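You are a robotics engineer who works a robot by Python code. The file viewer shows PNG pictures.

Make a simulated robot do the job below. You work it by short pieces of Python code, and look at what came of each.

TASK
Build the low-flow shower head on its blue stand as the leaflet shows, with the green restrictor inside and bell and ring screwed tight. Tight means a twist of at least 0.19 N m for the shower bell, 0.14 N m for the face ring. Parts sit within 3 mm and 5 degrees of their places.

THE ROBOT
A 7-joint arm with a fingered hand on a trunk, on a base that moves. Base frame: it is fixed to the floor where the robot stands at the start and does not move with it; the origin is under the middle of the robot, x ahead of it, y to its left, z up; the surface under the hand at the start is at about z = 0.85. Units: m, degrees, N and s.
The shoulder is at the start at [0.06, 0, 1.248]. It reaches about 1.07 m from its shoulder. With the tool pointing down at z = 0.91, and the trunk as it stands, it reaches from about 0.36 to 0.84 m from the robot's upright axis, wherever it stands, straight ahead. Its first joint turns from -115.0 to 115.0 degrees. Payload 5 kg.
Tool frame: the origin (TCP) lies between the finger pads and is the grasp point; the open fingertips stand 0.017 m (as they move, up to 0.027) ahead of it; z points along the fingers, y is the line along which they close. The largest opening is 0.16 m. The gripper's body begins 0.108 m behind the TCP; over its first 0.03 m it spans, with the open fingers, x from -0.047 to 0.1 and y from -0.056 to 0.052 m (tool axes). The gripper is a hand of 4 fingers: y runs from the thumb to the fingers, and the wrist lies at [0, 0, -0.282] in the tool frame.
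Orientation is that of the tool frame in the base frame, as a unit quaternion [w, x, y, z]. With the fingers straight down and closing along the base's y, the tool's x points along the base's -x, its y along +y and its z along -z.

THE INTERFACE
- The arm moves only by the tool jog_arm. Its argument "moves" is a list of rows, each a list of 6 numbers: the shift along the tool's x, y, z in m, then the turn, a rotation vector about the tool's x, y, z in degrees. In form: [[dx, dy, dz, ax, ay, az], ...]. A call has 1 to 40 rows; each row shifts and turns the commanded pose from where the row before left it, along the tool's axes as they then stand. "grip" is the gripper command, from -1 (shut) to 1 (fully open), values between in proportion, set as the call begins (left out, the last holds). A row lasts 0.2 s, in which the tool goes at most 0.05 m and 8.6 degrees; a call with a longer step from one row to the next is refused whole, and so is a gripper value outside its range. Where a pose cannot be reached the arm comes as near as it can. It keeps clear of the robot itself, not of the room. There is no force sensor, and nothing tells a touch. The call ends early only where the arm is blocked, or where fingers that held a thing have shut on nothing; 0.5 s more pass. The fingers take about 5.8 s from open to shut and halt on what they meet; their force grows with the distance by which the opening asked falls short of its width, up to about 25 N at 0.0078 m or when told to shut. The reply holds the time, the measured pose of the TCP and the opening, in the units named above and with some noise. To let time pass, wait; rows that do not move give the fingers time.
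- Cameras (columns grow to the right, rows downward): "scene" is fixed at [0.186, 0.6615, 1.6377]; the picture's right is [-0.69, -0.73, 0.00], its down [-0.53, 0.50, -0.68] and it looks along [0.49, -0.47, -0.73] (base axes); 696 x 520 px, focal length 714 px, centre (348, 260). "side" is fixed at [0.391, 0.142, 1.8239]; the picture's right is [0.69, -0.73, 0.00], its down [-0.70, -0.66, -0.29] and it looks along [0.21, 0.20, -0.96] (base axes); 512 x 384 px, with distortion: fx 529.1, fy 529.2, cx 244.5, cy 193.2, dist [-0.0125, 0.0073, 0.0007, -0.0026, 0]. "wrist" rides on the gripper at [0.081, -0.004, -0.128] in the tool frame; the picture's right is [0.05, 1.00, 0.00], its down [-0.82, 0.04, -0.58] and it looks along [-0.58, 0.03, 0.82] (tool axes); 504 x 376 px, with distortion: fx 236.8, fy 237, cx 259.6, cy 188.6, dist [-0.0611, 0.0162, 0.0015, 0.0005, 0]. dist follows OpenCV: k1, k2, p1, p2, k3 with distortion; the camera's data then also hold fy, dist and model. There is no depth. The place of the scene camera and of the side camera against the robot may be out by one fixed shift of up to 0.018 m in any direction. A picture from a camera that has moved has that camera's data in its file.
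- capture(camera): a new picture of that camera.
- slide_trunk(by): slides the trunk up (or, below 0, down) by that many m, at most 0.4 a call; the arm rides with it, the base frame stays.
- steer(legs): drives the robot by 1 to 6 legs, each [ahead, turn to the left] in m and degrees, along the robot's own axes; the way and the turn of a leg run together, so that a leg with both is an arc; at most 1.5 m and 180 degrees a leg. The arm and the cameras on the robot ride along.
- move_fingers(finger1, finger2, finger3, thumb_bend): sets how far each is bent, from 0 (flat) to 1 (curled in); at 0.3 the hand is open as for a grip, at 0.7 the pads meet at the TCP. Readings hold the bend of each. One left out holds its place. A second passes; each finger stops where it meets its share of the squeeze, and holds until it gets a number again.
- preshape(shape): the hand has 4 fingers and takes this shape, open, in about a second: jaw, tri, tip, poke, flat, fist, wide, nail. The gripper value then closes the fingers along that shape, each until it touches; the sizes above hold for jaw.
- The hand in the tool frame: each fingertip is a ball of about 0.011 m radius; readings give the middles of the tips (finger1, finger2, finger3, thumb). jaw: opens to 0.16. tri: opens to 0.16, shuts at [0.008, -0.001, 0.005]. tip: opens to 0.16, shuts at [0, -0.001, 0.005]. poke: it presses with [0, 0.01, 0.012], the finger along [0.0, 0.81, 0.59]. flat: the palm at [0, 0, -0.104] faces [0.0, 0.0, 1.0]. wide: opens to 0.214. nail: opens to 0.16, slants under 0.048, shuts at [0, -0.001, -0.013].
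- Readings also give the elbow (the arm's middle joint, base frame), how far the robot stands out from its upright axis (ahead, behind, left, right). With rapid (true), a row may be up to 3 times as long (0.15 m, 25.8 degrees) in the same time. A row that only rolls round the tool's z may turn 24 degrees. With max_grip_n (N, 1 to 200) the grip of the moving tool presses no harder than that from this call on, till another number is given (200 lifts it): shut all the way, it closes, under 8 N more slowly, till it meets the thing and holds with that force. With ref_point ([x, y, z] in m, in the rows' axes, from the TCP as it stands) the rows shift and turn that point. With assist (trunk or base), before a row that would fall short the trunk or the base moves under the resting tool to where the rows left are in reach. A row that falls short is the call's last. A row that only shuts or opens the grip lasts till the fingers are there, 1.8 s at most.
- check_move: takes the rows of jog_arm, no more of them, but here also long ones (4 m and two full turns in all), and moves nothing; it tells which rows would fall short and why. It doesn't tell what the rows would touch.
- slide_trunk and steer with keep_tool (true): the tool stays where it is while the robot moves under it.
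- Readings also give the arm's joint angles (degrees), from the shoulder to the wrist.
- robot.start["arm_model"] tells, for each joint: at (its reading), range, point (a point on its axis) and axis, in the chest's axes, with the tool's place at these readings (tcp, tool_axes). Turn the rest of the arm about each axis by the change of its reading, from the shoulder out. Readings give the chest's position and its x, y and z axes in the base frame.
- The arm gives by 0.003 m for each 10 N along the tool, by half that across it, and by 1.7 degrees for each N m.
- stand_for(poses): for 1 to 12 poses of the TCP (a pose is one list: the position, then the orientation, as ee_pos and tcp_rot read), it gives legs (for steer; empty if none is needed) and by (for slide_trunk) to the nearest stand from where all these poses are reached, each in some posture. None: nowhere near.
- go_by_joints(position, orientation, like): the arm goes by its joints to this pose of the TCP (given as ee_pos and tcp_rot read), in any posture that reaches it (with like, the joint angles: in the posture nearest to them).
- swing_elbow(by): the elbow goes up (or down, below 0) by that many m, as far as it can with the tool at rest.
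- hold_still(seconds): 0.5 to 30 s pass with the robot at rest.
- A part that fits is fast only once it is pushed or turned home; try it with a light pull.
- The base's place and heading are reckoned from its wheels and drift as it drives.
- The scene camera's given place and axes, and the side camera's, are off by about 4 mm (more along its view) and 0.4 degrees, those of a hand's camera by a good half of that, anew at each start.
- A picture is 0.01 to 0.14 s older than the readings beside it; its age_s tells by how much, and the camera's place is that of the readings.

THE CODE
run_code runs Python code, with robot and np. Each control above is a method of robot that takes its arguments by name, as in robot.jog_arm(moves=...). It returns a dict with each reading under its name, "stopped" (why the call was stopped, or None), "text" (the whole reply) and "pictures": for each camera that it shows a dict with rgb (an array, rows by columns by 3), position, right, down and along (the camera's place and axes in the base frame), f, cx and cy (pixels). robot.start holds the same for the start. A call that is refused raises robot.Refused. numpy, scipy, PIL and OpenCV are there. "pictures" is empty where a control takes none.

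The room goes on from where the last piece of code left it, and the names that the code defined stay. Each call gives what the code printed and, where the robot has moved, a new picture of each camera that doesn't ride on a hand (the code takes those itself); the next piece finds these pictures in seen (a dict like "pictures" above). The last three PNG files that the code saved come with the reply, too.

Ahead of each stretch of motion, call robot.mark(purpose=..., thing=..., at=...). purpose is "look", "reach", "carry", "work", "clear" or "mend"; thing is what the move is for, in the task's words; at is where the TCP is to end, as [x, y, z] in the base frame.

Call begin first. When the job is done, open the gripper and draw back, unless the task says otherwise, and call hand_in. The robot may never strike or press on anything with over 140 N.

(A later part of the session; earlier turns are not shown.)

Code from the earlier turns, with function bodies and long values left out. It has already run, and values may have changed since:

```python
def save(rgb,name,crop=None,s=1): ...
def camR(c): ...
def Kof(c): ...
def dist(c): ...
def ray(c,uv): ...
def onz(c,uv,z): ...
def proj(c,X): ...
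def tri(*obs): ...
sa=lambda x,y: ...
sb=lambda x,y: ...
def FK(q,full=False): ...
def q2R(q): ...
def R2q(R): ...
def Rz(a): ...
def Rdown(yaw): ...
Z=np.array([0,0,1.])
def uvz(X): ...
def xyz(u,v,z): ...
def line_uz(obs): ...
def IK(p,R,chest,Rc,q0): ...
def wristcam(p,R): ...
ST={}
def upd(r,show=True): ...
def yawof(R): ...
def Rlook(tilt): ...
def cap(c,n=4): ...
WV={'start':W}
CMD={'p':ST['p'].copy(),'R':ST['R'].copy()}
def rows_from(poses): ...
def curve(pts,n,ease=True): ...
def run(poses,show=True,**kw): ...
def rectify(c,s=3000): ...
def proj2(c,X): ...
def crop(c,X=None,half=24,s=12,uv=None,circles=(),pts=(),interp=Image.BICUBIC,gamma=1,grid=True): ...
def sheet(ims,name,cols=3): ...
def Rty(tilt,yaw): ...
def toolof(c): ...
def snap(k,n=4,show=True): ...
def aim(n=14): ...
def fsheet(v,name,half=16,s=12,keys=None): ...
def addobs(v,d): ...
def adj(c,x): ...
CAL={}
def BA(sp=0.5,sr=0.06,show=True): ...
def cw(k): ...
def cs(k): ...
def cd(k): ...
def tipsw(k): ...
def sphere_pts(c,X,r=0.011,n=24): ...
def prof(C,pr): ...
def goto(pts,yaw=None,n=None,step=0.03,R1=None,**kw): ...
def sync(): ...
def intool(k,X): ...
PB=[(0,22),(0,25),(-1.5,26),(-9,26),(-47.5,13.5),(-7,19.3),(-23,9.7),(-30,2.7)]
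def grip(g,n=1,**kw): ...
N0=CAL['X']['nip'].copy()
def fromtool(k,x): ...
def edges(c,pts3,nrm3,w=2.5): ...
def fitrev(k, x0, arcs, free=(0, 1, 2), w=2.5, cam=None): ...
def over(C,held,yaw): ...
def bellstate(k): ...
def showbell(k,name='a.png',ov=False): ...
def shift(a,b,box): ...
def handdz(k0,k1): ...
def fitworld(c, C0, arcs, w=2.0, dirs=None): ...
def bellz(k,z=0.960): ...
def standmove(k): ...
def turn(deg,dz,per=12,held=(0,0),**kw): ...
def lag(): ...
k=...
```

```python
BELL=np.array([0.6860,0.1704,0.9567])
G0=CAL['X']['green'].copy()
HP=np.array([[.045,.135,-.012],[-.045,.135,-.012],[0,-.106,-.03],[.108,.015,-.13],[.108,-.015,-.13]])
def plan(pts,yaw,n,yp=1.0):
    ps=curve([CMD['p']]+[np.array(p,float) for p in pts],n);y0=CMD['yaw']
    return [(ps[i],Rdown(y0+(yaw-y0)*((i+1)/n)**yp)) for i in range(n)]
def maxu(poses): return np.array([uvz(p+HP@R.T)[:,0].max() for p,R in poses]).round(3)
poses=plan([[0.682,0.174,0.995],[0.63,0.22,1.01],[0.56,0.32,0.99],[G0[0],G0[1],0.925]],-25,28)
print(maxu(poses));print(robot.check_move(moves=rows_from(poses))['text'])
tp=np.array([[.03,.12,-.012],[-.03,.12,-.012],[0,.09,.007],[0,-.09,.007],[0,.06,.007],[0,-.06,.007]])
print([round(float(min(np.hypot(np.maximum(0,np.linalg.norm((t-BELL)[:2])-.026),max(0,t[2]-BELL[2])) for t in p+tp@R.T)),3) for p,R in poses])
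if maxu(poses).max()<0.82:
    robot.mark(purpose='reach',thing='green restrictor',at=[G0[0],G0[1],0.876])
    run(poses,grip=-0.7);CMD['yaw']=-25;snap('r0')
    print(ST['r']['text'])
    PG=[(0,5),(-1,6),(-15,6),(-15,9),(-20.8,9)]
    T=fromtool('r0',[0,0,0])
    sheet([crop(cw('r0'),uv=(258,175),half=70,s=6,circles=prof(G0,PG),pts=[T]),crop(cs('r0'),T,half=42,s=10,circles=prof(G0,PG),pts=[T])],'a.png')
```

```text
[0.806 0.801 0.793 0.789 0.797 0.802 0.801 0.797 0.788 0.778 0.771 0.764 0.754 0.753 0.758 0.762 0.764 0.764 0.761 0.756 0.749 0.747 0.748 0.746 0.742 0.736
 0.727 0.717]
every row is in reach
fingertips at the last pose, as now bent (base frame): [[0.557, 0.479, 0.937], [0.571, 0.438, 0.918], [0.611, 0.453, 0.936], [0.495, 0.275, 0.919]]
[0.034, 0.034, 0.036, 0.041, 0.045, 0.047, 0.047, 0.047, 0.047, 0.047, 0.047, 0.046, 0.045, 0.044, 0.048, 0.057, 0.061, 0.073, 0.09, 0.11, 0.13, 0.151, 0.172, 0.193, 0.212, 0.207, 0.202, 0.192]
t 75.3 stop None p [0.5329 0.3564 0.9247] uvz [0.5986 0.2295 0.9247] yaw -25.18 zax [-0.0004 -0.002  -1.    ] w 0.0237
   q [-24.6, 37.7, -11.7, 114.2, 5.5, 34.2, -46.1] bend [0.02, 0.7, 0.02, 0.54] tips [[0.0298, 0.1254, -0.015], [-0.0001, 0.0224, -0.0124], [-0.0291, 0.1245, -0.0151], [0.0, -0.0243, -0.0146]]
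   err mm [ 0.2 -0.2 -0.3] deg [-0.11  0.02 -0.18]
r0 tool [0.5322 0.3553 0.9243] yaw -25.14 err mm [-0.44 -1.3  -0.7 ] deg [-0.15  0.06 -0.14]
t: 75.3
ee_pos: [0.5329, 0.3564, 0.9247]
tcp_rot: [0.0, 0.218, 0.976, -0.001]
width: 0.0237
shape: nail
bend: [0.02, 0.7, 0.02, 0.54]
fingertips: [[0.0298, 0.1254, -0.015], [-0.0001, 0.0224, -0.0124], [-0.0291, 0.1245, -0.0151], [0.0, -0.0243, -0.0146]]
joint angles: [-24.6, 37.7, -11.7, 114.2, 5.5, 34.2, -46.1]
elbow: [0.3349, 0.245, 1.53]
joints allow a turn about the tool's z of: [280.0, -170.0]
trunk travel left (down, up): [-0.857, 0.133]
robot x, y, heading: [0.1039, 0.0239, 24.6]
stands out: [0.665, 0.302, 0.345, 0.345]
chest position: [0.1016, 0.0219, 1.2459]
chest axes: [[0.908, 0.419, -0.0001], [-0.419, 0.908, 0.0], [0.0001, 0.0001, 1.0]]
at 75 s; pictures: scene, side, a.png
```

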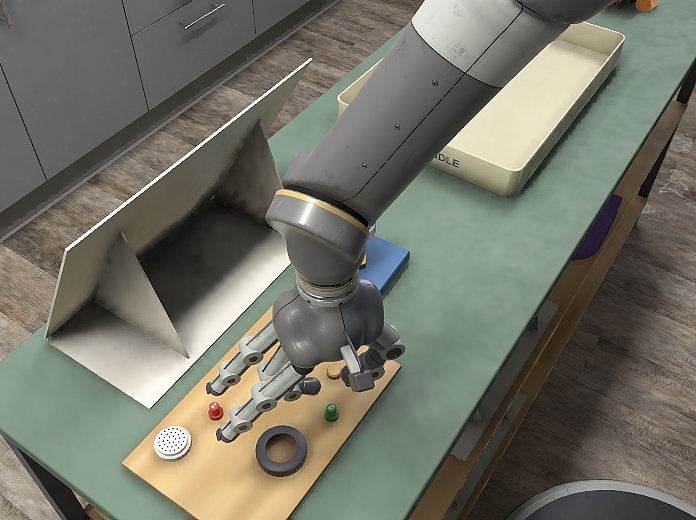

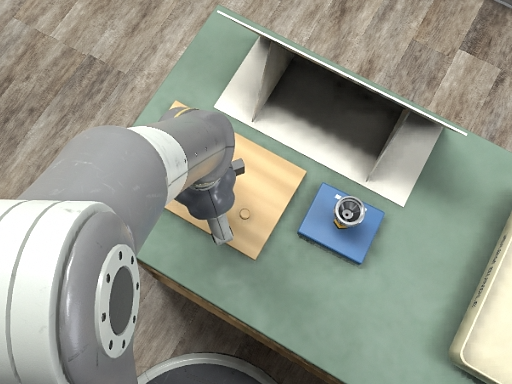

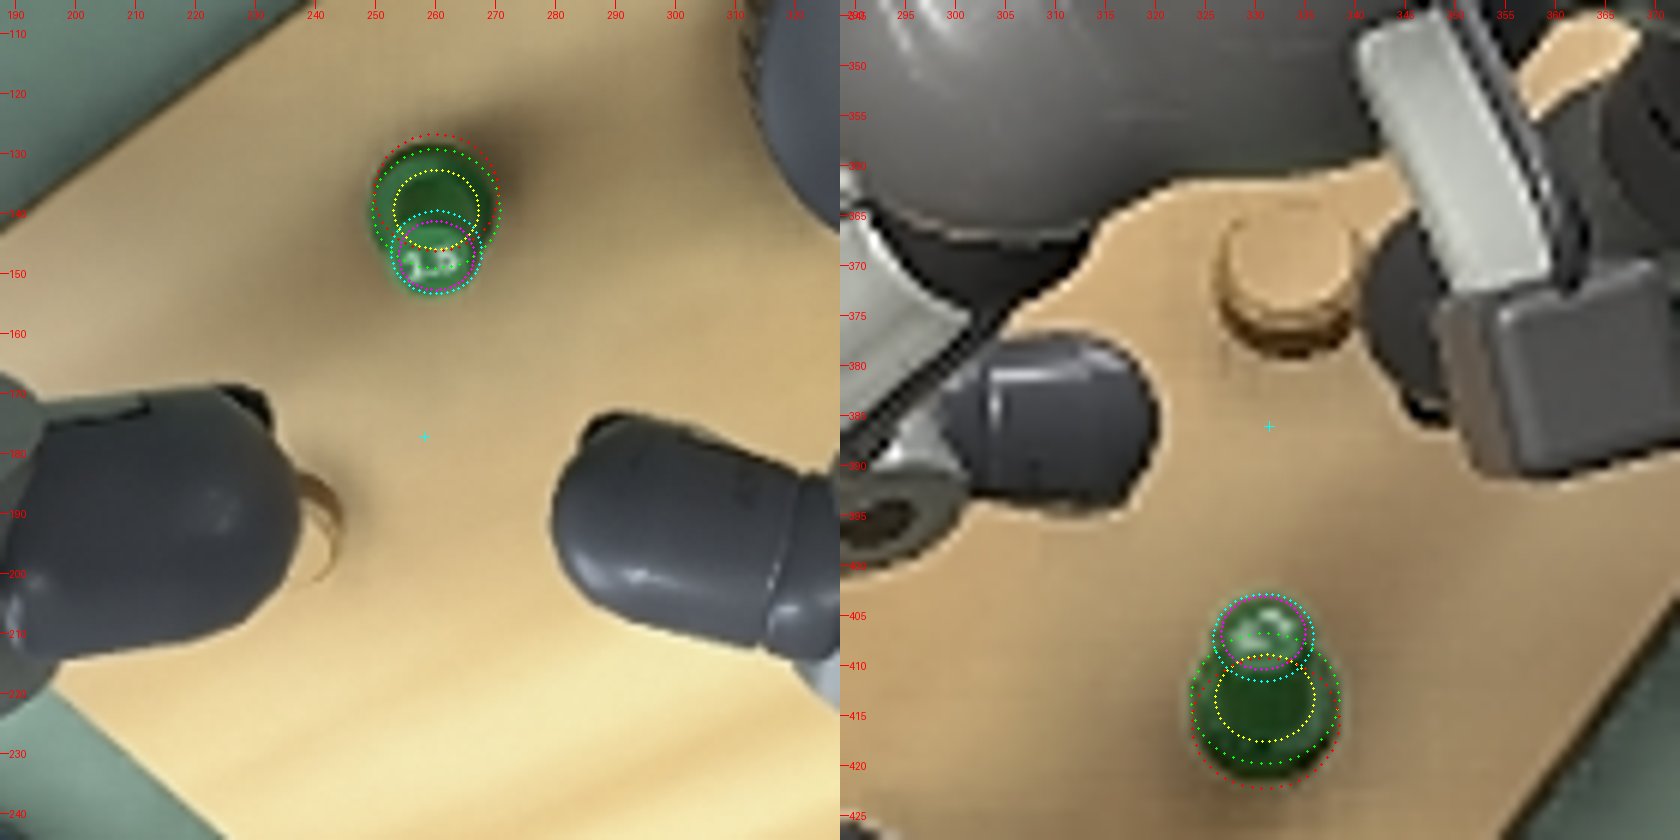

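```python
tg=over(G0,[0,-0.0002,-0.0155],-75)
ps=[CMD['p']+(tg-CMD['p'])*a for a in [.06,.15,.26,.38,.5,.62,.74,.85,.94,1]]
ys=[-33.3,-41.7,-50,-58.3,-66.7,-75,-75,-75,-75,-75]
robot.mark(purpose='reach',thing='green restrictor',at=tg.tolist())
run([(p,Rdown(y)) for p,y in zip(ps,ys)]);CMD['yaw']=-75;snap('r1')
print(intool('r1',G0)*1000)
AG=[(-1,6,100,260),(-20.3,9,-70,70)]
print(fitrev('r1',intool('r1',G0),AG,free=(0,1)),fitrev('r1',intool('r1',G0),AG))
sheet([crop(cw('r1'),uv=(258,180),half=42,s=10,circles=prof(G0,PG)),crop(cs('r1'),G0,half=35,s=12,circles=prof(G0,PG))],'a.png')
```

```text
t 77.8 stop None p [0.5345 0.3581 0.8631] uvz [0.6006 0.2308 0.8631] yaw -75.14 zax [-0.0024 -0.0032 -1.    ] w 0.0237
   q [-30.5, 47.0, -18.9, 112.3, 24.8, 30.3, -10.2] bend [0.02, 0.7, 0.02, 0.54] tips [[0.0298, 0.1254, -0.015], [-0.0001, 0.0224, -0.0124], [-0.0291, 0.1245, -0.0151], [0.0, -0.0243, -0.0146]]
   err mm [ 1.6  1.5 -1.3] deg [-0.18  0.14 -0.14]
r1 tool [0.5344 0.3572 0.8636] yaw -75.07 err mm [ 1.59  0.58 -0.86] deg [-0.16  0.08 -0.07]
[ -0.1924  -1.918  -16.358 ]
(array([ -1.46,  -0.52, -16.36,   0.  ,   0.  ]), 0.12, 29) (array([ -4.62,  -0.31, -10.67,   0.  ,   0.  ]), 0.14, 26)
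at 78 s; pictures: scene, side, a.png
```

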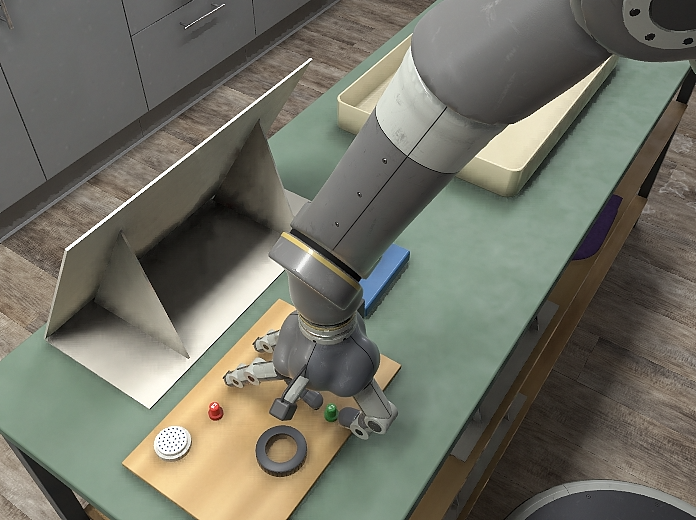

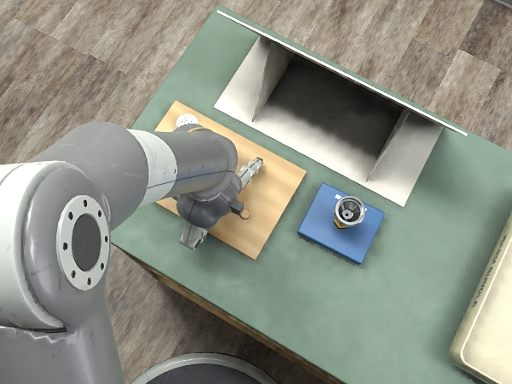

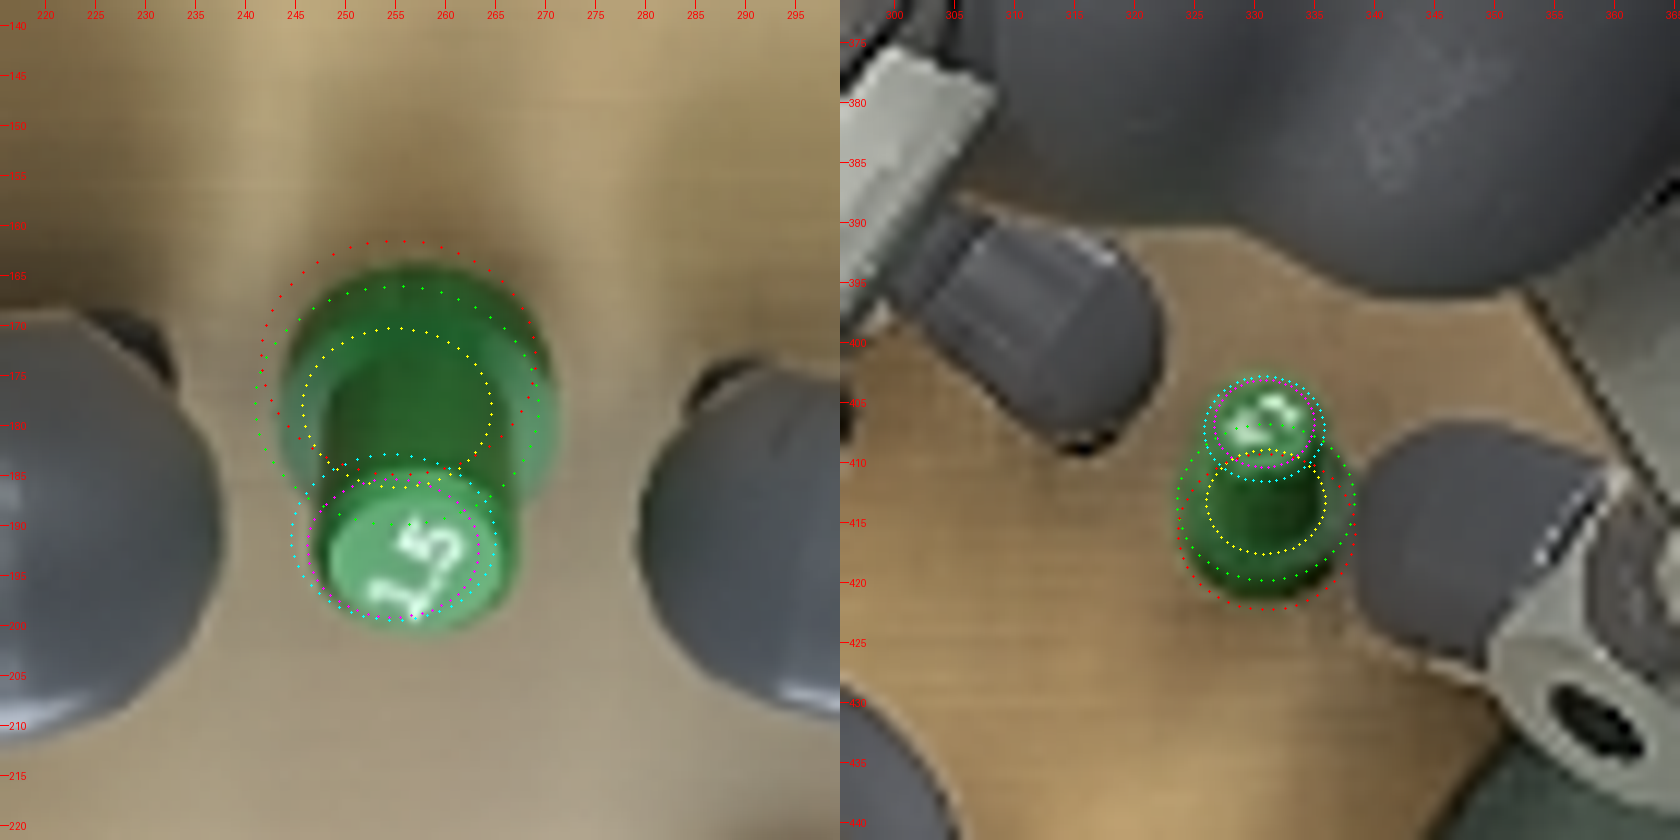

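```python
grip(-1,max_grip_n=5);snap('r2')
sheet([crop(cw('r2'),uv=(258,180),half=42,s=10),crop(cs('r2'),G0,half=35,s=12)],'a.png')
robot.mark(purpose='carry',thing='green restrictor',at=[BELL[0],BELL[1],0.958])
if ST['r']['width']>0.006:
    goto(CMD['p']+Z*0.016,n=3);snap('r3')
    sheet([crop(cw('r3'),uv=(258,180),half=42,s=10),crop(cs('r3'),G0+Z*.016,half=35,s=12)],'b.png')
```

```text
t 79.3 stop None p [0.5348 0.3582 0.8634] uvz [0.6009 0.2308 0.8634] yaw -75.14 zax [ 0.0004 -0.0028 -1.    ] w 0.0081
   q [-30.5, 46.9, -18.9, 112.3, 24.9, 30.2, -10.2] bend [0.12, 0.73, 0.13, 0.58] tips [[0.0296, 0.1115, -0.0049], [-0.0008, 0.0149, -0.0116], [-0.0302, 0.1117, -0.0055], [-0.0001, -0.0192, -0.0144]]
   err mm [ 1.9  1.6 -1. ] deg [-0.16 -0.02 -0.14]
r2 tool [0.5348 0.3573 0.8639] yaw -75.06 err mm [ 1.95  0.69 -0.5 ] deg [-0.11  0.01 -0.06]
t 80.4 stop None p [0.533  0.3569 0.8802] uvz [0.5988 0.2299 0.8802] yaw -75.14 zax [ 0.0004 -0.0028 -1.    ] w 0.0081
   q [-32.3, 45.0, -20.9, 113.1, 24.6, 32.3, -10.7] bend [0.22, 0.73, 0.22, 0.58] tips [[0.0297, 0.1009, 0.0027], [-0.0008, 0.0149, -0.0116], [-0.0302, 0.1016, 0.0024], [-0.0001, -0.0192, -0.0144]]
   err mm [ 0.1  0.3 -0.2] deg [-0.16 -0.02 -0.14]
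r3 tool [0.5335 0.3575 0.8814] yaw -75.17 err mm [0.61 0.86 1.  ] deg [-0.06  0.1  -0.17]
at 80 s; pictures: scene, side, a.png, b.png
```

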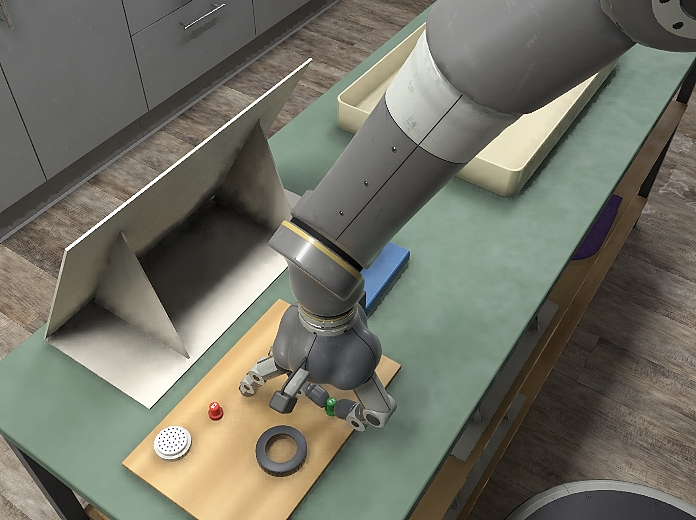

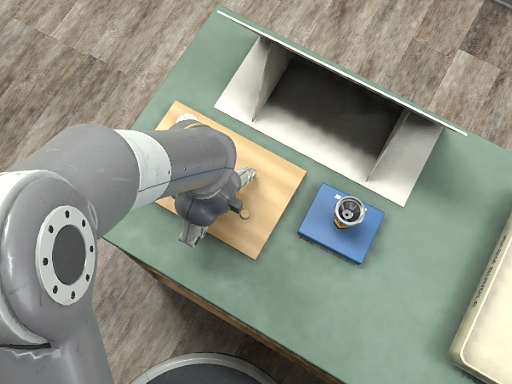

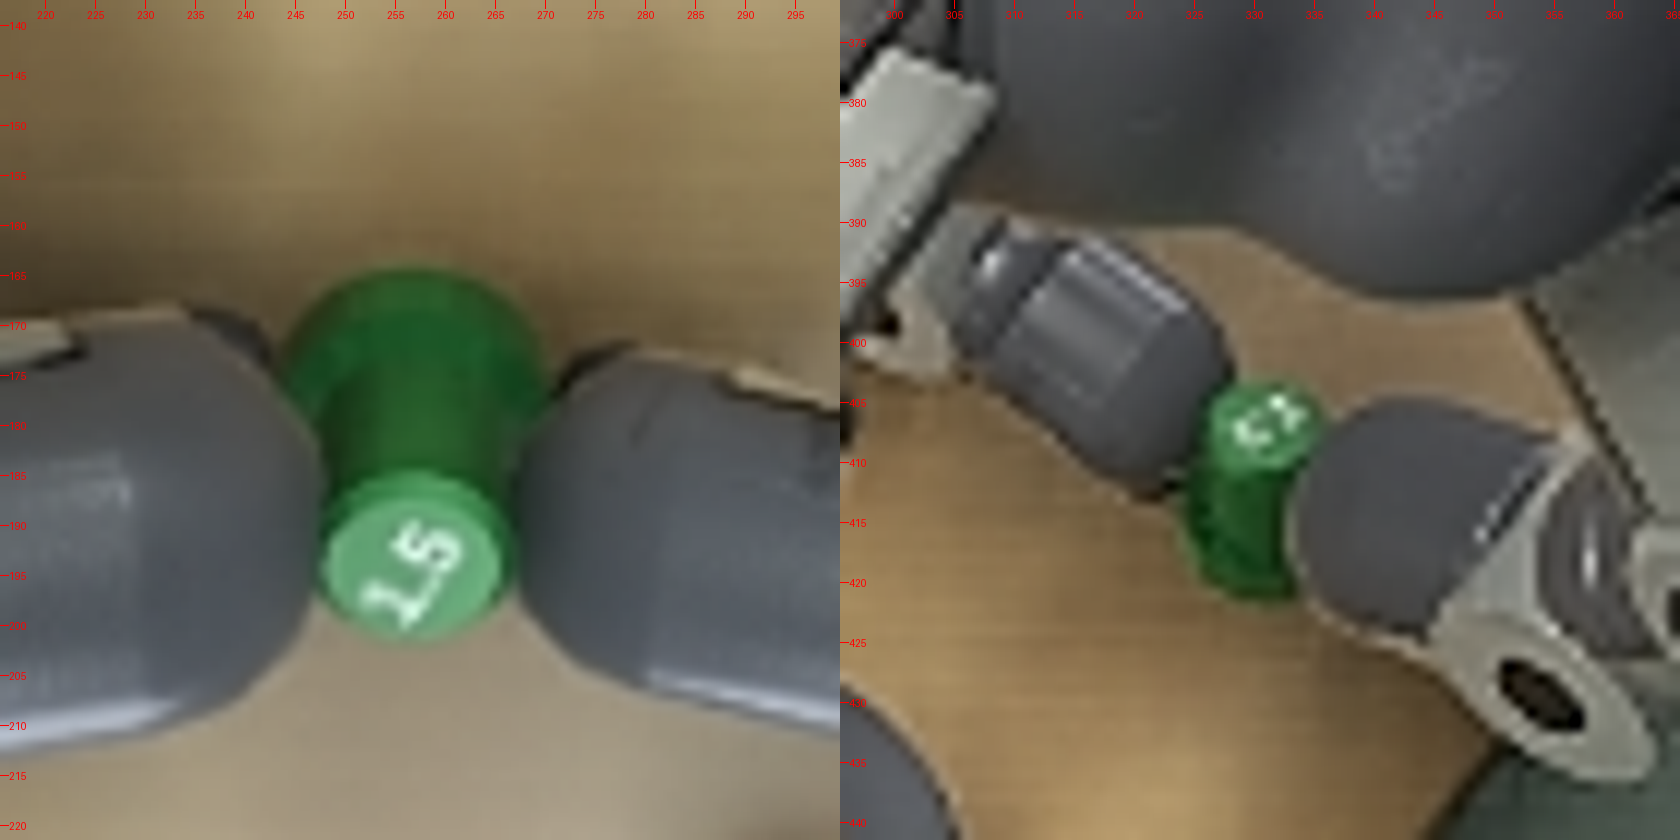

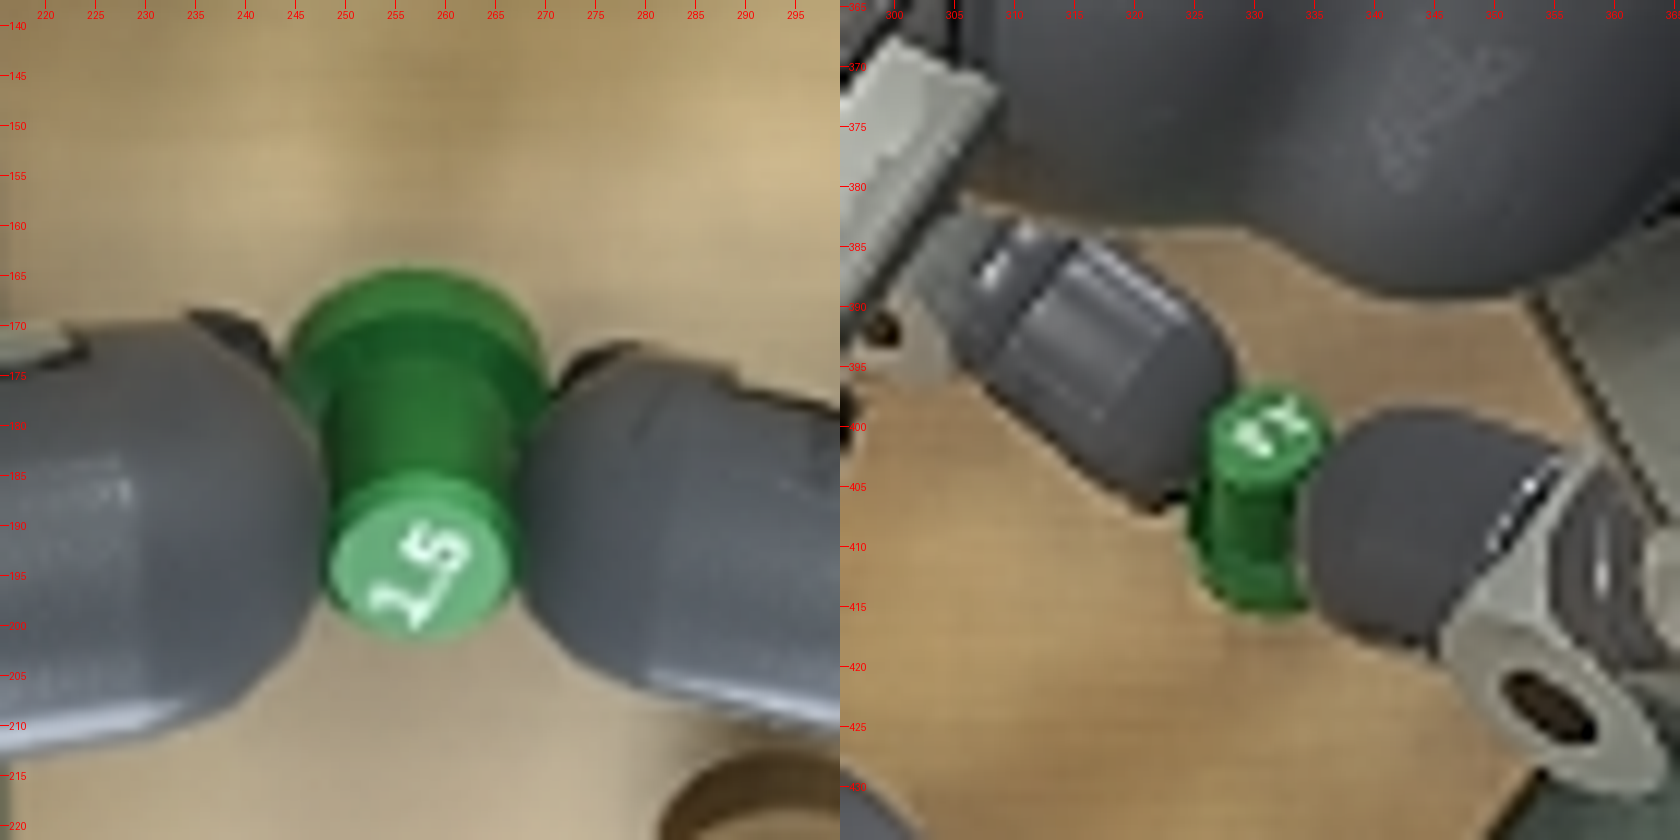

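```python
GT=np.array([-0.0012,-0.0004,-0.0168])
tg=over(BELL,[GT[0],GT[1],0.028],-20)
poses=plan([[0.545,0.345,0.94],[0.61,0.27,0.995],[0.67,0.19,0.998],tg],-20,14)
print(maxu(poses))
run(poses);CMD['yaw']=-20;snap('r4')
g=fromtool('r4',GT);PG=[(0,5),(-1,6),(-15,6),(-15,9),(-20,9)]
sheet([crop(cw('r4'),uv=(258,165),half=52,s=8,circles=prof(g,PG)+prof(BELL,PB)),crop(cs('r4'),BELL+Z*.016,half=35,s=12,circles=prof(g,PG))],'b.png')
```

```text
[0.739 0.742 0.747 0.752 0.761 0.772 0.784 0.794 0.802 0.809 0.814 0.818 0.818 0.817]
t 83.6 stop None p [0.6846 0.1717 0.9857] uvz [0.7056 0.0158 0.9857] yaw -20.28 zax [ 0.0023  0.0016 -1.    ] w 0.0081
   q [0.7, 36.1, -13.9, 104.1, -0.1, 47.9, -78.9] bend [0.23, 0.73, 0.23, 0.58] tips [[0.03, 0.0999, 0.0022], [-0.0008, 0.0149, -0.0116], [-0.0296, 0.0992, 0.0028], [-0.0001, -0.0192, -0.0132]]
   err mm [-0.4  0.5  1. ] deg [ 0.09 -0.13 -0.28]
r4 tool [0.6843 0.1712 0.9857] yaw -20.14 err mm [-0.68  0.01  1.04] deg [ 0.07 -0.05 -0.14]
at 84 s; pictures: scene, side, b.png
```

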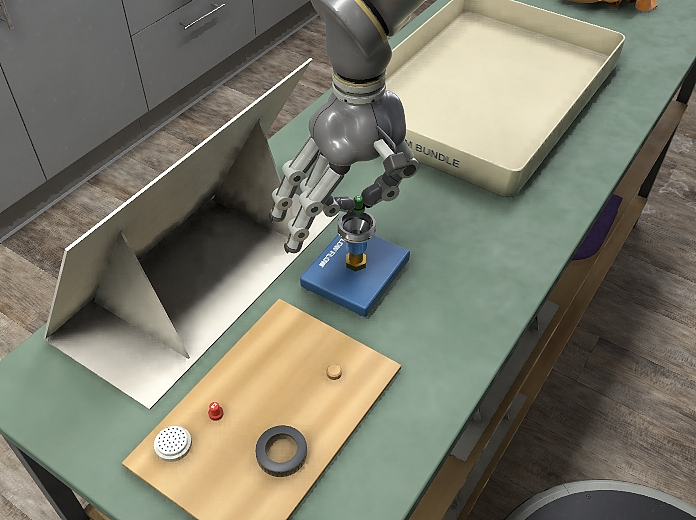

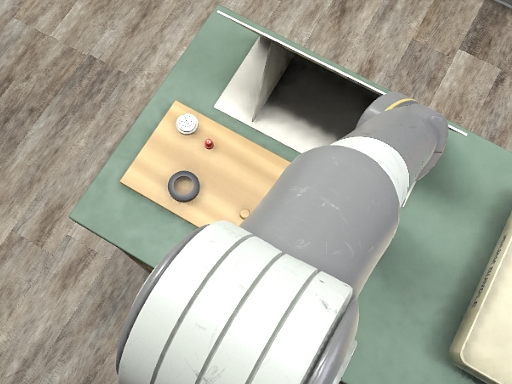

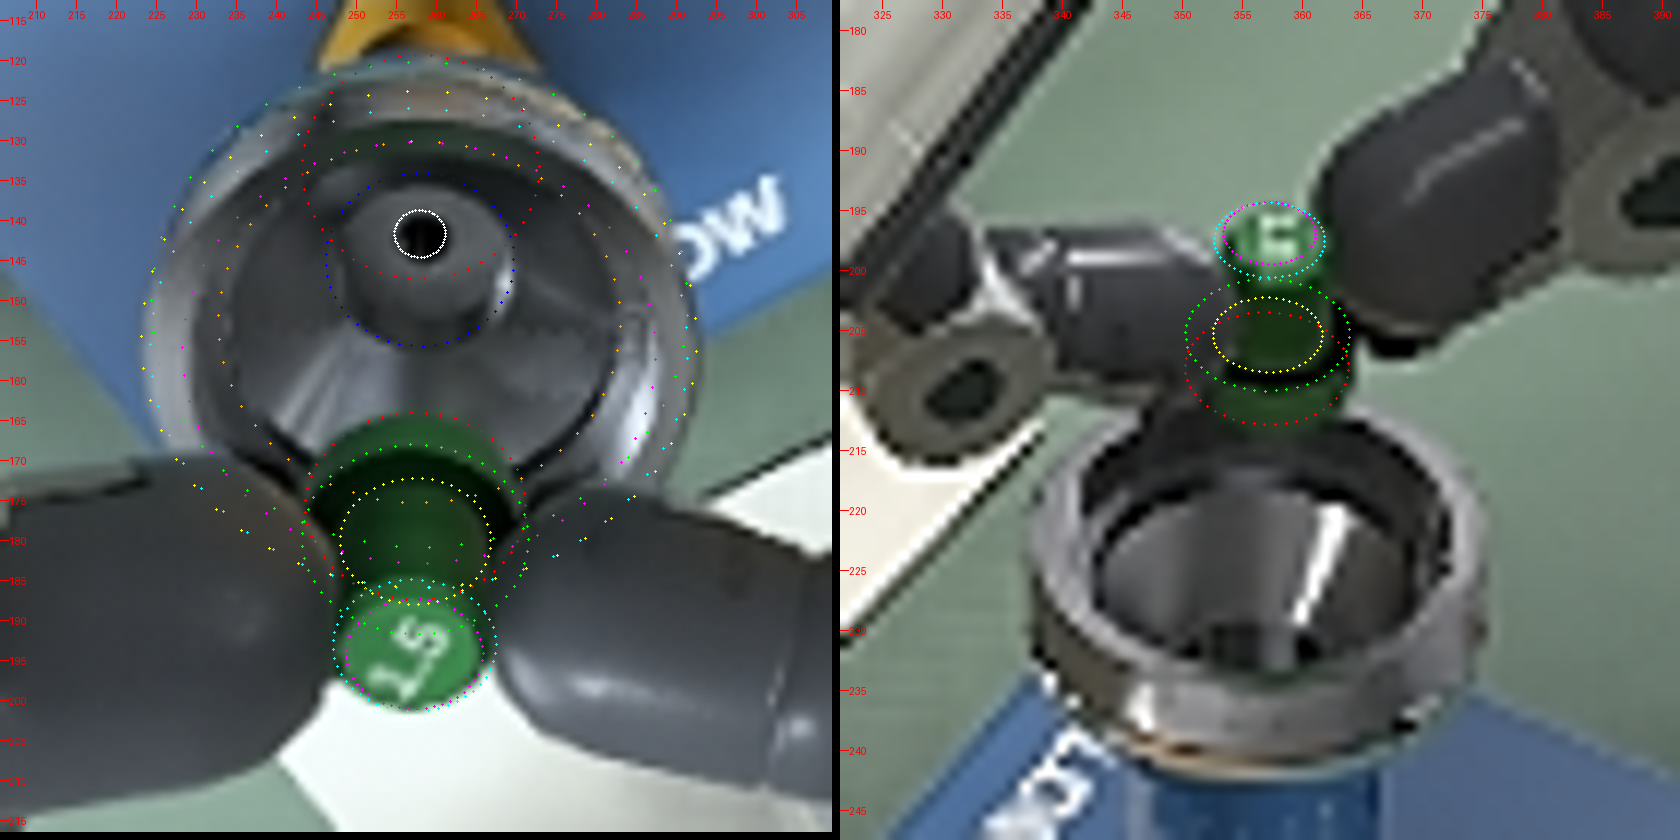

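```python
GT=np.array([-0.0013,-0.0005,-0.0168])
tg=over(BELL,[GT[0],GT[1],0.0005],-20)
goto(tg,n=5);snap('r5')
g=fromtool('r5',GT)
AB2=[(0,22,-70,70),(0,25.2,-70,70),(-30,2.7,0,350)]
print('bell by readings',intool('r5',BELL)*1000)
print(fitrev('r5',intool('r5',BELL),AB2,free=(0,1)),fitrev('r5',intool('r5',BELL),AB2))
print(fitrev('r5',GT,[(0,5.2,0,350),(-20,8.8,-70,70)],free=(0,1)))
sheet([crop(cw('r5'),uv=(258,170),half=46,s=9,circles=prof(g,PG)+prof(BELL,PB)),crop(cs('r5'),BELL,half=26,s=16,circles=prof(np.r_[BELL[:2],g[2]],PG))],'b.png')
```

```text
t 84.8 stop None p [0.6861 0.1719 0.9546] uvz [0.7071 0.0156 0.9546] yaw -20.28 zax [ 0.0023  0.0016 -1.    ] w 0.0081
   q [1.6, 39.3, -12.8, 104.0, 1.7, 44.2, -78.4] bend [0.23, 0.73, 0.23, 0.58] tips [[0.03, 0.0999, 0.0022], [-0.0008, 0.0149, -0.0116], [-0.0296, 0.0992, 0.0028], [-0.0001, -0.0192, -0.0132]]
   err mm [ 1.2  0.6 -2.6] deg [ 0.09 -0.13 -0.28]
r5 tool [0.6847 0.1721 0.9546] yaw -20.28 err mm [-0.23  0.82 -2.6 ] deg [ 0.12 -0.11 -0.28]
bell by readings [-1.8062 -1.1733 -2.1018]
(array([-2.06, -0.44, -2.1 ,  0.  ,  0.  ]), 0.11, 103) (array([-2.59, -0.42, -0.87,  0.  ,  0.  ]), 0.1, 103)
(array([ -1.26,  -0.76, -16.8 ,   0.  ,   0.  ]), 0.19, 41)
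at 85 s; pictures: scene, side, b.png
```

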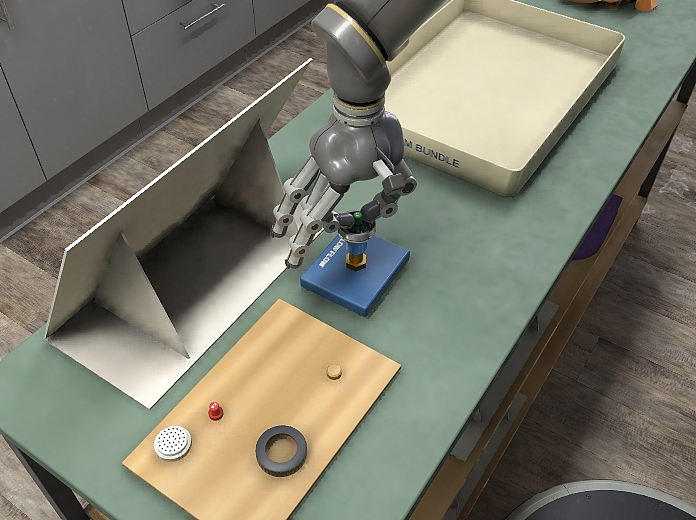

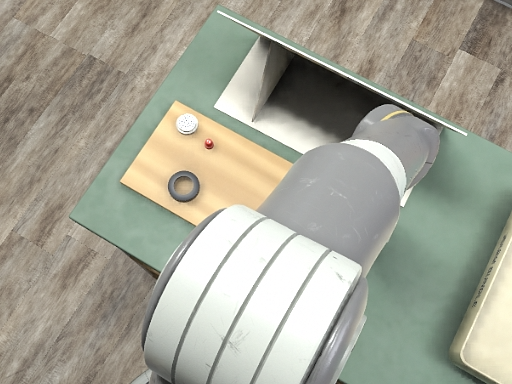

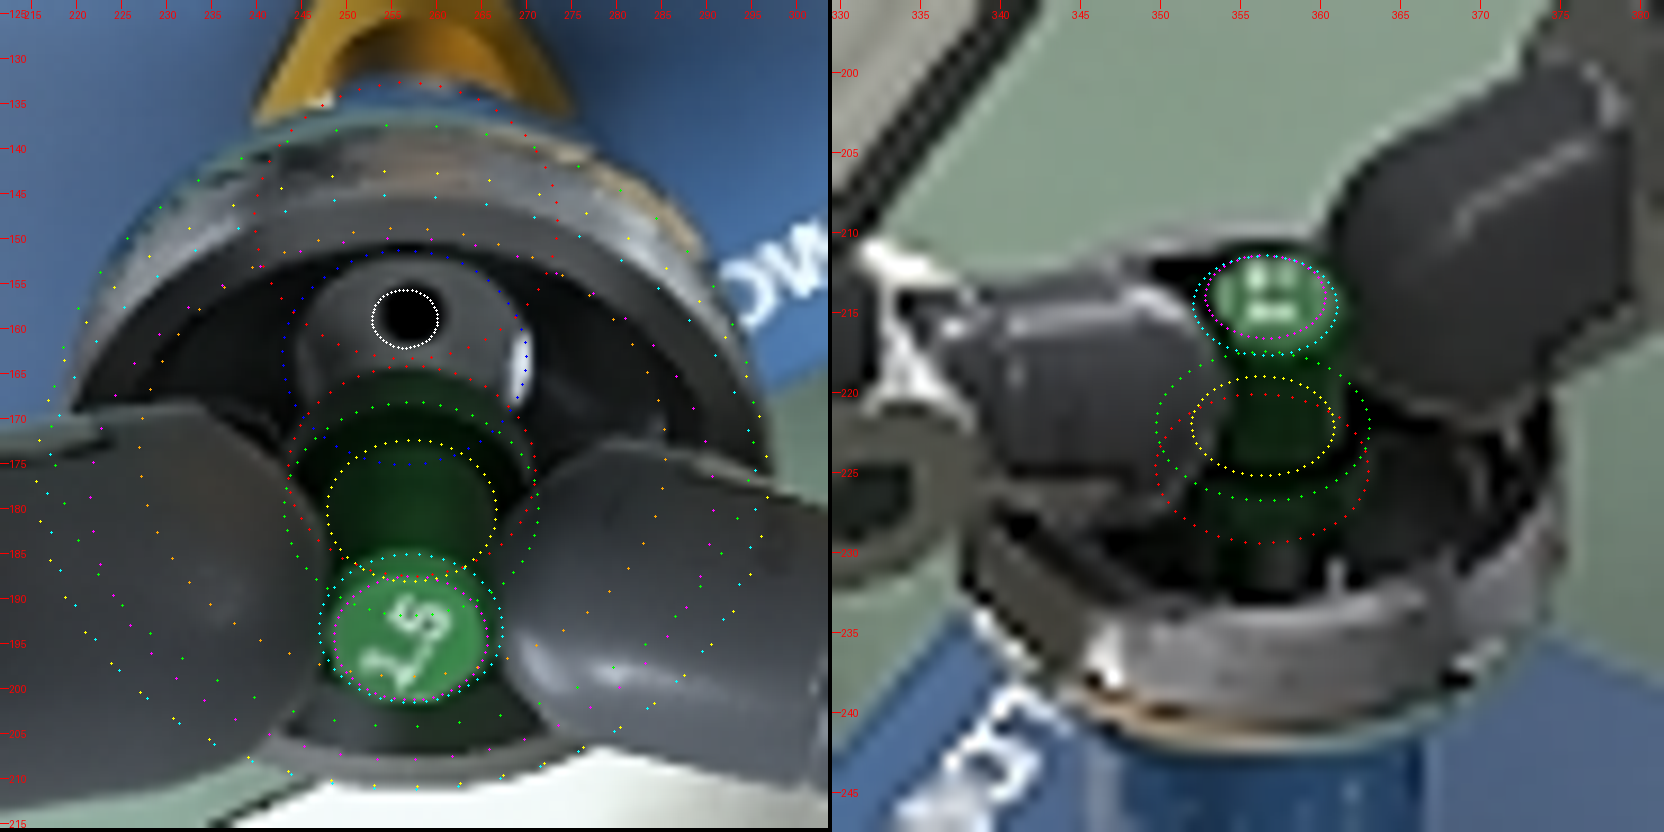

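```python
goto(CMD['p']+CMD['R']@np.array([-0.0008,0,0]),n=2);snap('r6')
print(handdz('r5','r6'))
print('bell by readings',intool('r6',BELL)*1000)
print(fitrev('r6',intool('r6',BELL),AB2,free=(0,1)),fitrev('r6',intool('r6',BELL),AB2))
print(fitrev('r6',GT,[(0,5.2,0,350),(-20,8.8,-70,70)],free=(0,1)))
g=fromtool('r6',GT)
sheet([crop(cw('r6'),uv=(258,170),half=46,s=9,circles=prof(g,PG)+prof(np.r_[g[:2],BELL[2]],PB),gamma=.7),crop(cs('r6'),BELL,half=26,s=16,circles=prof(np.r_[BELL[:2],g[2]],PG),gamma=.7)],'b.png')
```

```text
t 85.5 stop None p [0.685  0.1703 0.9573] uvz [0.7057 0.0143 0.9573] yaw -20.28 zax [ 0.0027  0.0036 -1.    ] w 0.0081
   q [1.6, 39.2, -12.8, 103.9, 1.7, 44.3, -78.5] bend [0.23, 0.73, 0.23, 0.58] tips [[0.03, 0.0999, 0.0022], [-0.0008, 0.0149, -0.0116], [-0.0296, 0.0992, 0.0028], [-0.0001, -0.0192, -0.0132]]
   err mm [-0.7 -0.7  0.1] deg [ 0.21 -0.15 -0.28]
r6 tool [0.6853 0.1706 0.9561] yaw -20.24 err mm [-0.38 -0.49 -1.1 ] deg [ 0.16 -0.2  -0.24]
(1.8, -0.14, 0.983)
bell by readings [-0.6904  0.0906 -0.5958]
(array([-1.45, -0.31, -0.6 ,  0.  ,  0.  ]), 0.1, 97) (array([-1.36, -0.3 , -0.81,  0.  ,  0.  ]), 0.1, 97)
(array([ -1.28,  -0.76, -16.8 ,   0.  ,   0.  ]), 0.18, 40)
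at 86 s; pictures: scene, side, b.png
```

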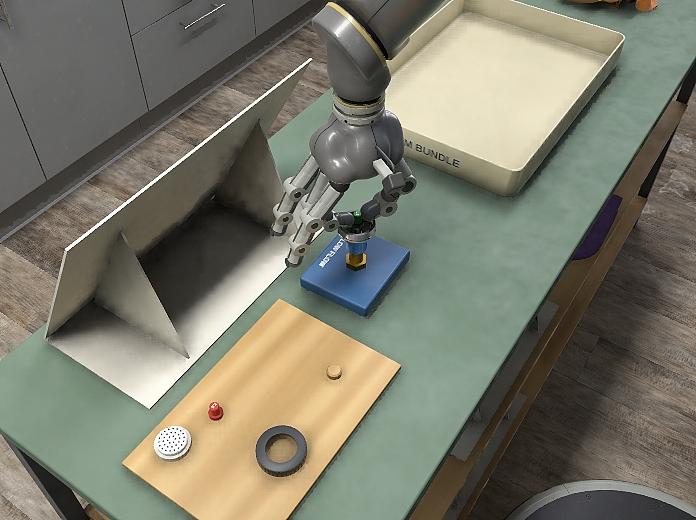

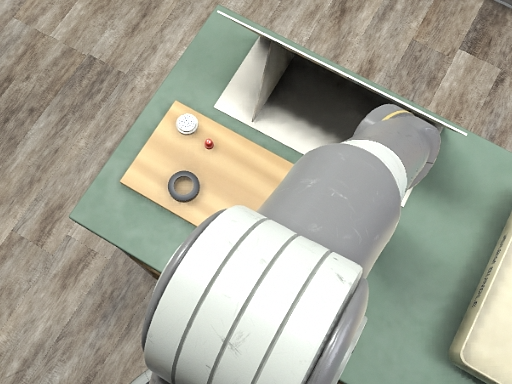

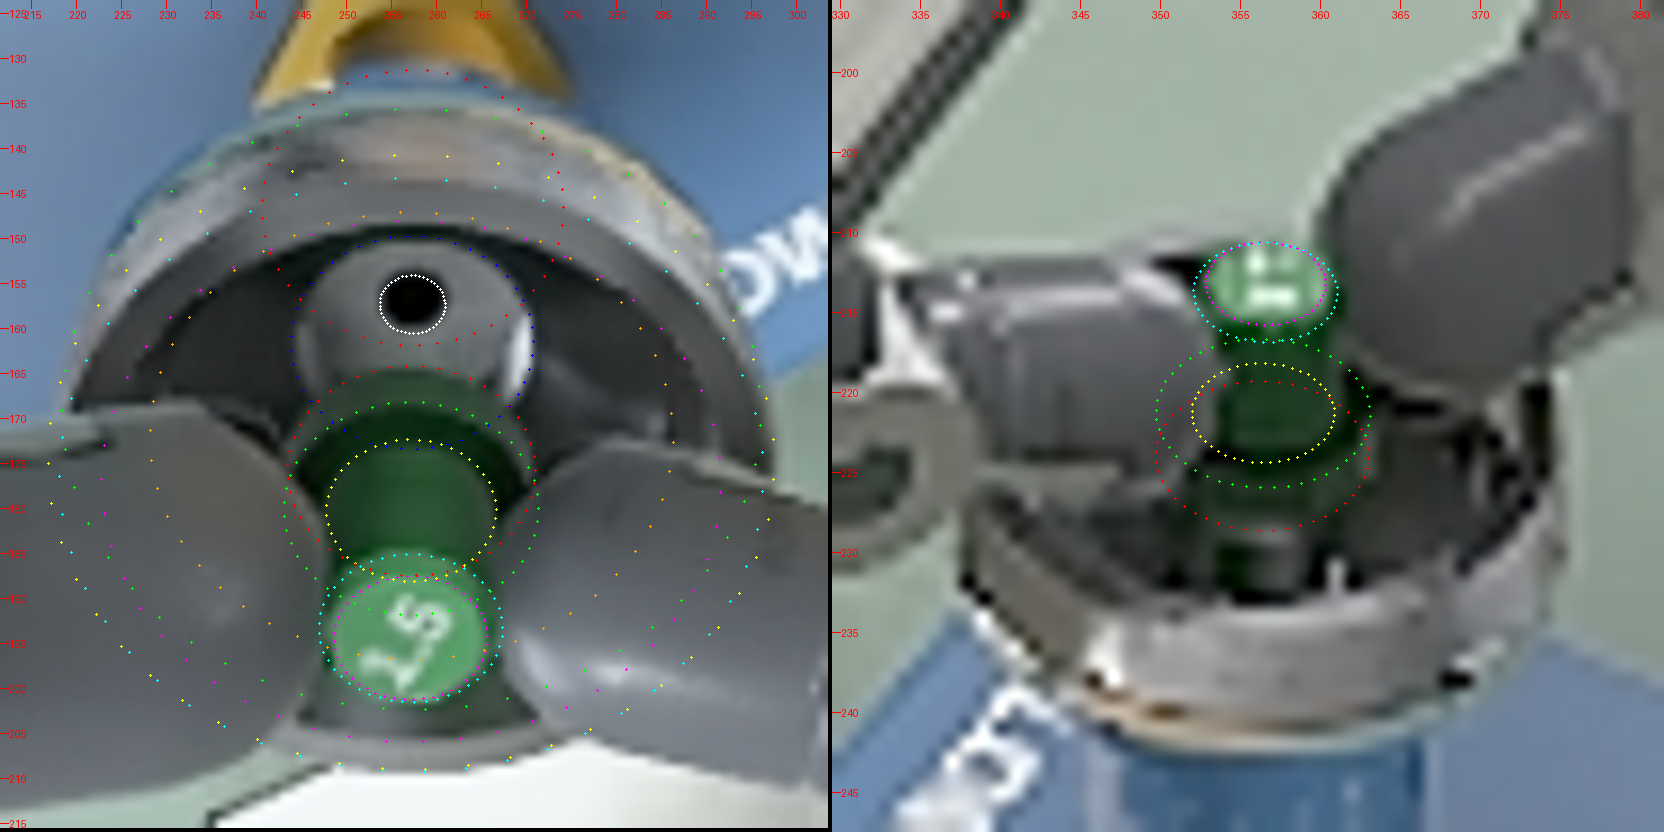

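```python
grip(-0.8);snap('r7')
gs=BELL-Z*0.010
sheet([crop(cw('r7'),uv=(258,170),half=46,s=9,circles=prof(gs,PG),gamma=.7),crop(cs('r7'),BELL,half=26,s=16,circles=prof(gs,PG[:2]),gamma=.7)],'b.png')
```

```text
t 86.8 stop None p [0.685  0.1703 0.9573] uvz [0.7057 0.0143 0.9573] yaw -20.28 zax [ 0.0027  0.0036 -1.    ] w 0.0157
   q [1.7, 39.2, -12.8, 103.9, 1.7, 44.3, -78.5] bend [0.03, 0.71, 0.03, 0.57] tips [[0.0298, 0.1225, -0.0128], [0.0001, 0.0177, -0.0118], [-0.0296, 0.123, -0.0131], [0.0001, -0.0213, -0.0128]]
   err mm [-0.7 -0.7  0.1] deg [ 0.21 -0.15 -0.28]
r7 tool [0.6853 0.1706 0.9561] yaw -20.24 err mm [-0.39 -0.46 -1.11] deg [ 0.16 -0.19 -0.24]
at 87 s; pictures: scene, side, b.png
```

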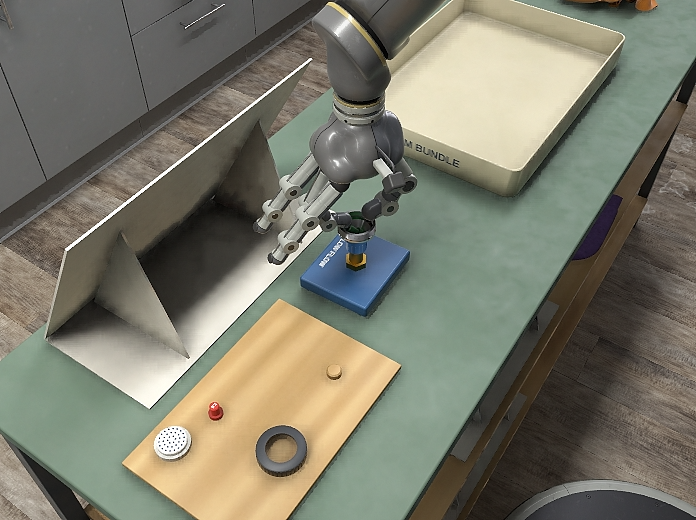

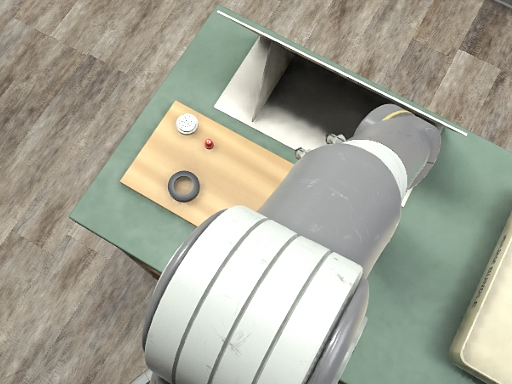

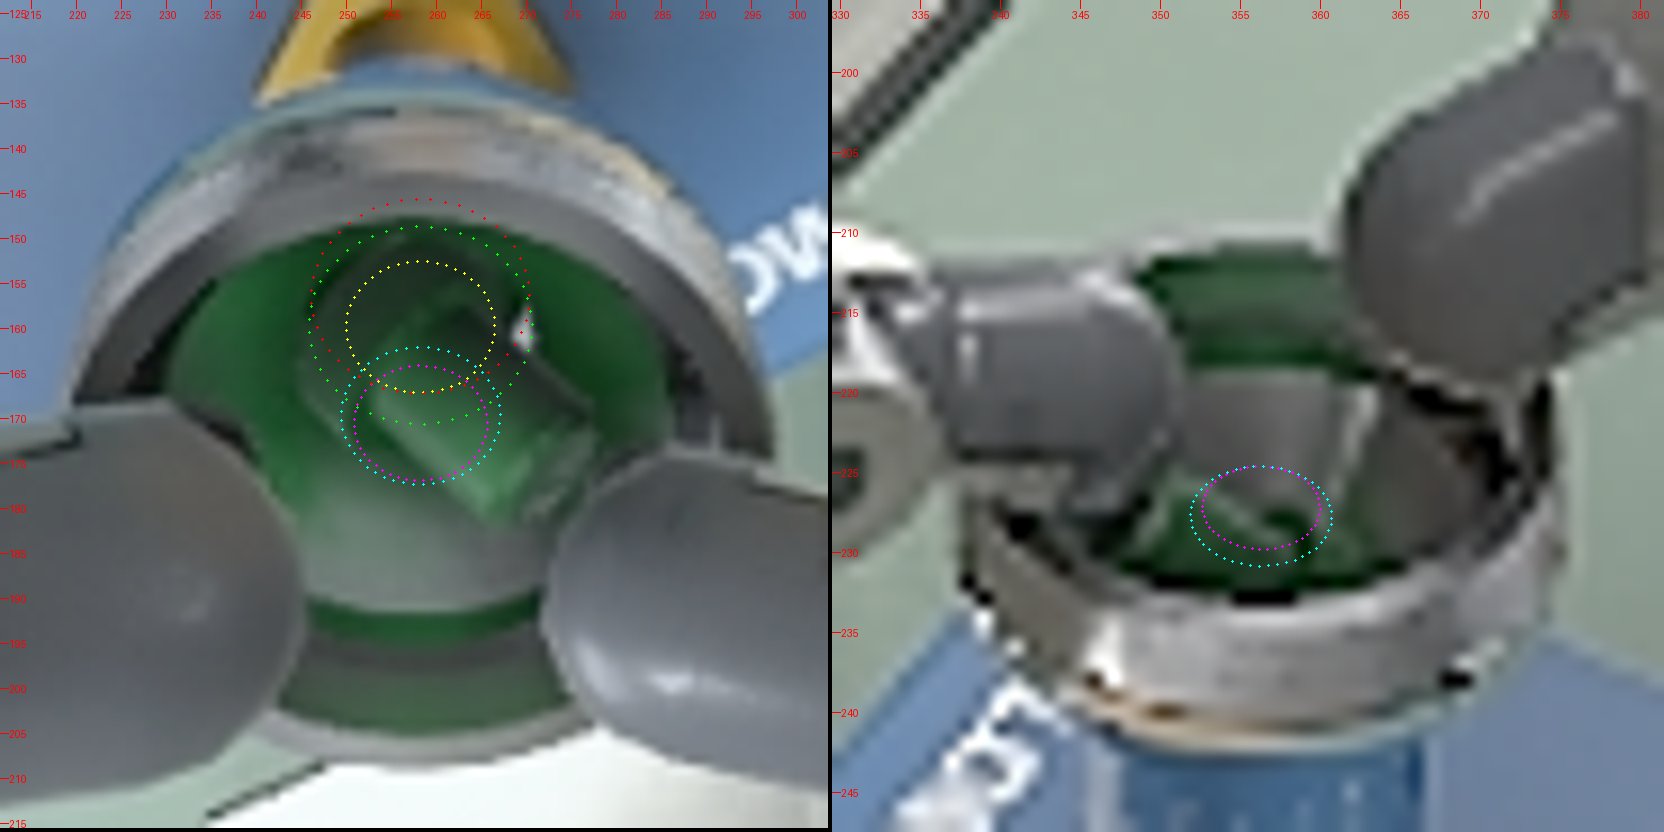

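```python
snap('r8',n=10)
robot.mark(purpose='mend',thing='green restrictor',at=[BELL[0],BELL[1],0.992])
goto(CMD['p']+Z*0.035,n=4);snap('r9',n=10)
sheet([crop(cw('r8'),uv=(260,168),half=26,s=14,gamma=.6),crop(cw('r9'),BELL-Z*.015,half=26,s=14,gamma=.7),crop(cs('r9'),BELL,half=22,s=16,gamma=.7),crop(cd('r9'),BELL,half=22,s=16,gamma=.7)],'b.png',2)
```

```text
r8 tool [0.6853 0.1706 0.9561] yaw -20.24 err mm [-0.39 -0.46 -1.11] deg [ 0.16 -0.19 -0.24]
t 88.0 stop None p [0.6858 0.1712 0.991 ] uvz [0.7067 0.015  0.991 ] yaw -20.28 zax [ 0.0046  0.0032 -1.    ] w 0.0157
   q [1.0, 35.6, -13.6, 103.8, -0.7, 48.5, -78.7] bend [0.02, 0.71, 0.02, 0.57] tips [[0.0302, 0.1248, -0.0155], [0.0001, 0.0177, -0.0118], [-0.0299, 0.1238, -0.0147], [0.0001, -0.0213, -0.0128]]
   err mm [ 0.1  0.2 -1.2] deg [ 0.19 -0.27 -0.28]
r9 tool [0.6867 0.172  0.991 ] yaw -20.24 err mm [ 1.03  0.94 -1.2 ] deg [ 0.17 -0.2  -0.24]
at 88 s; pictures: scene, side, b.png
```

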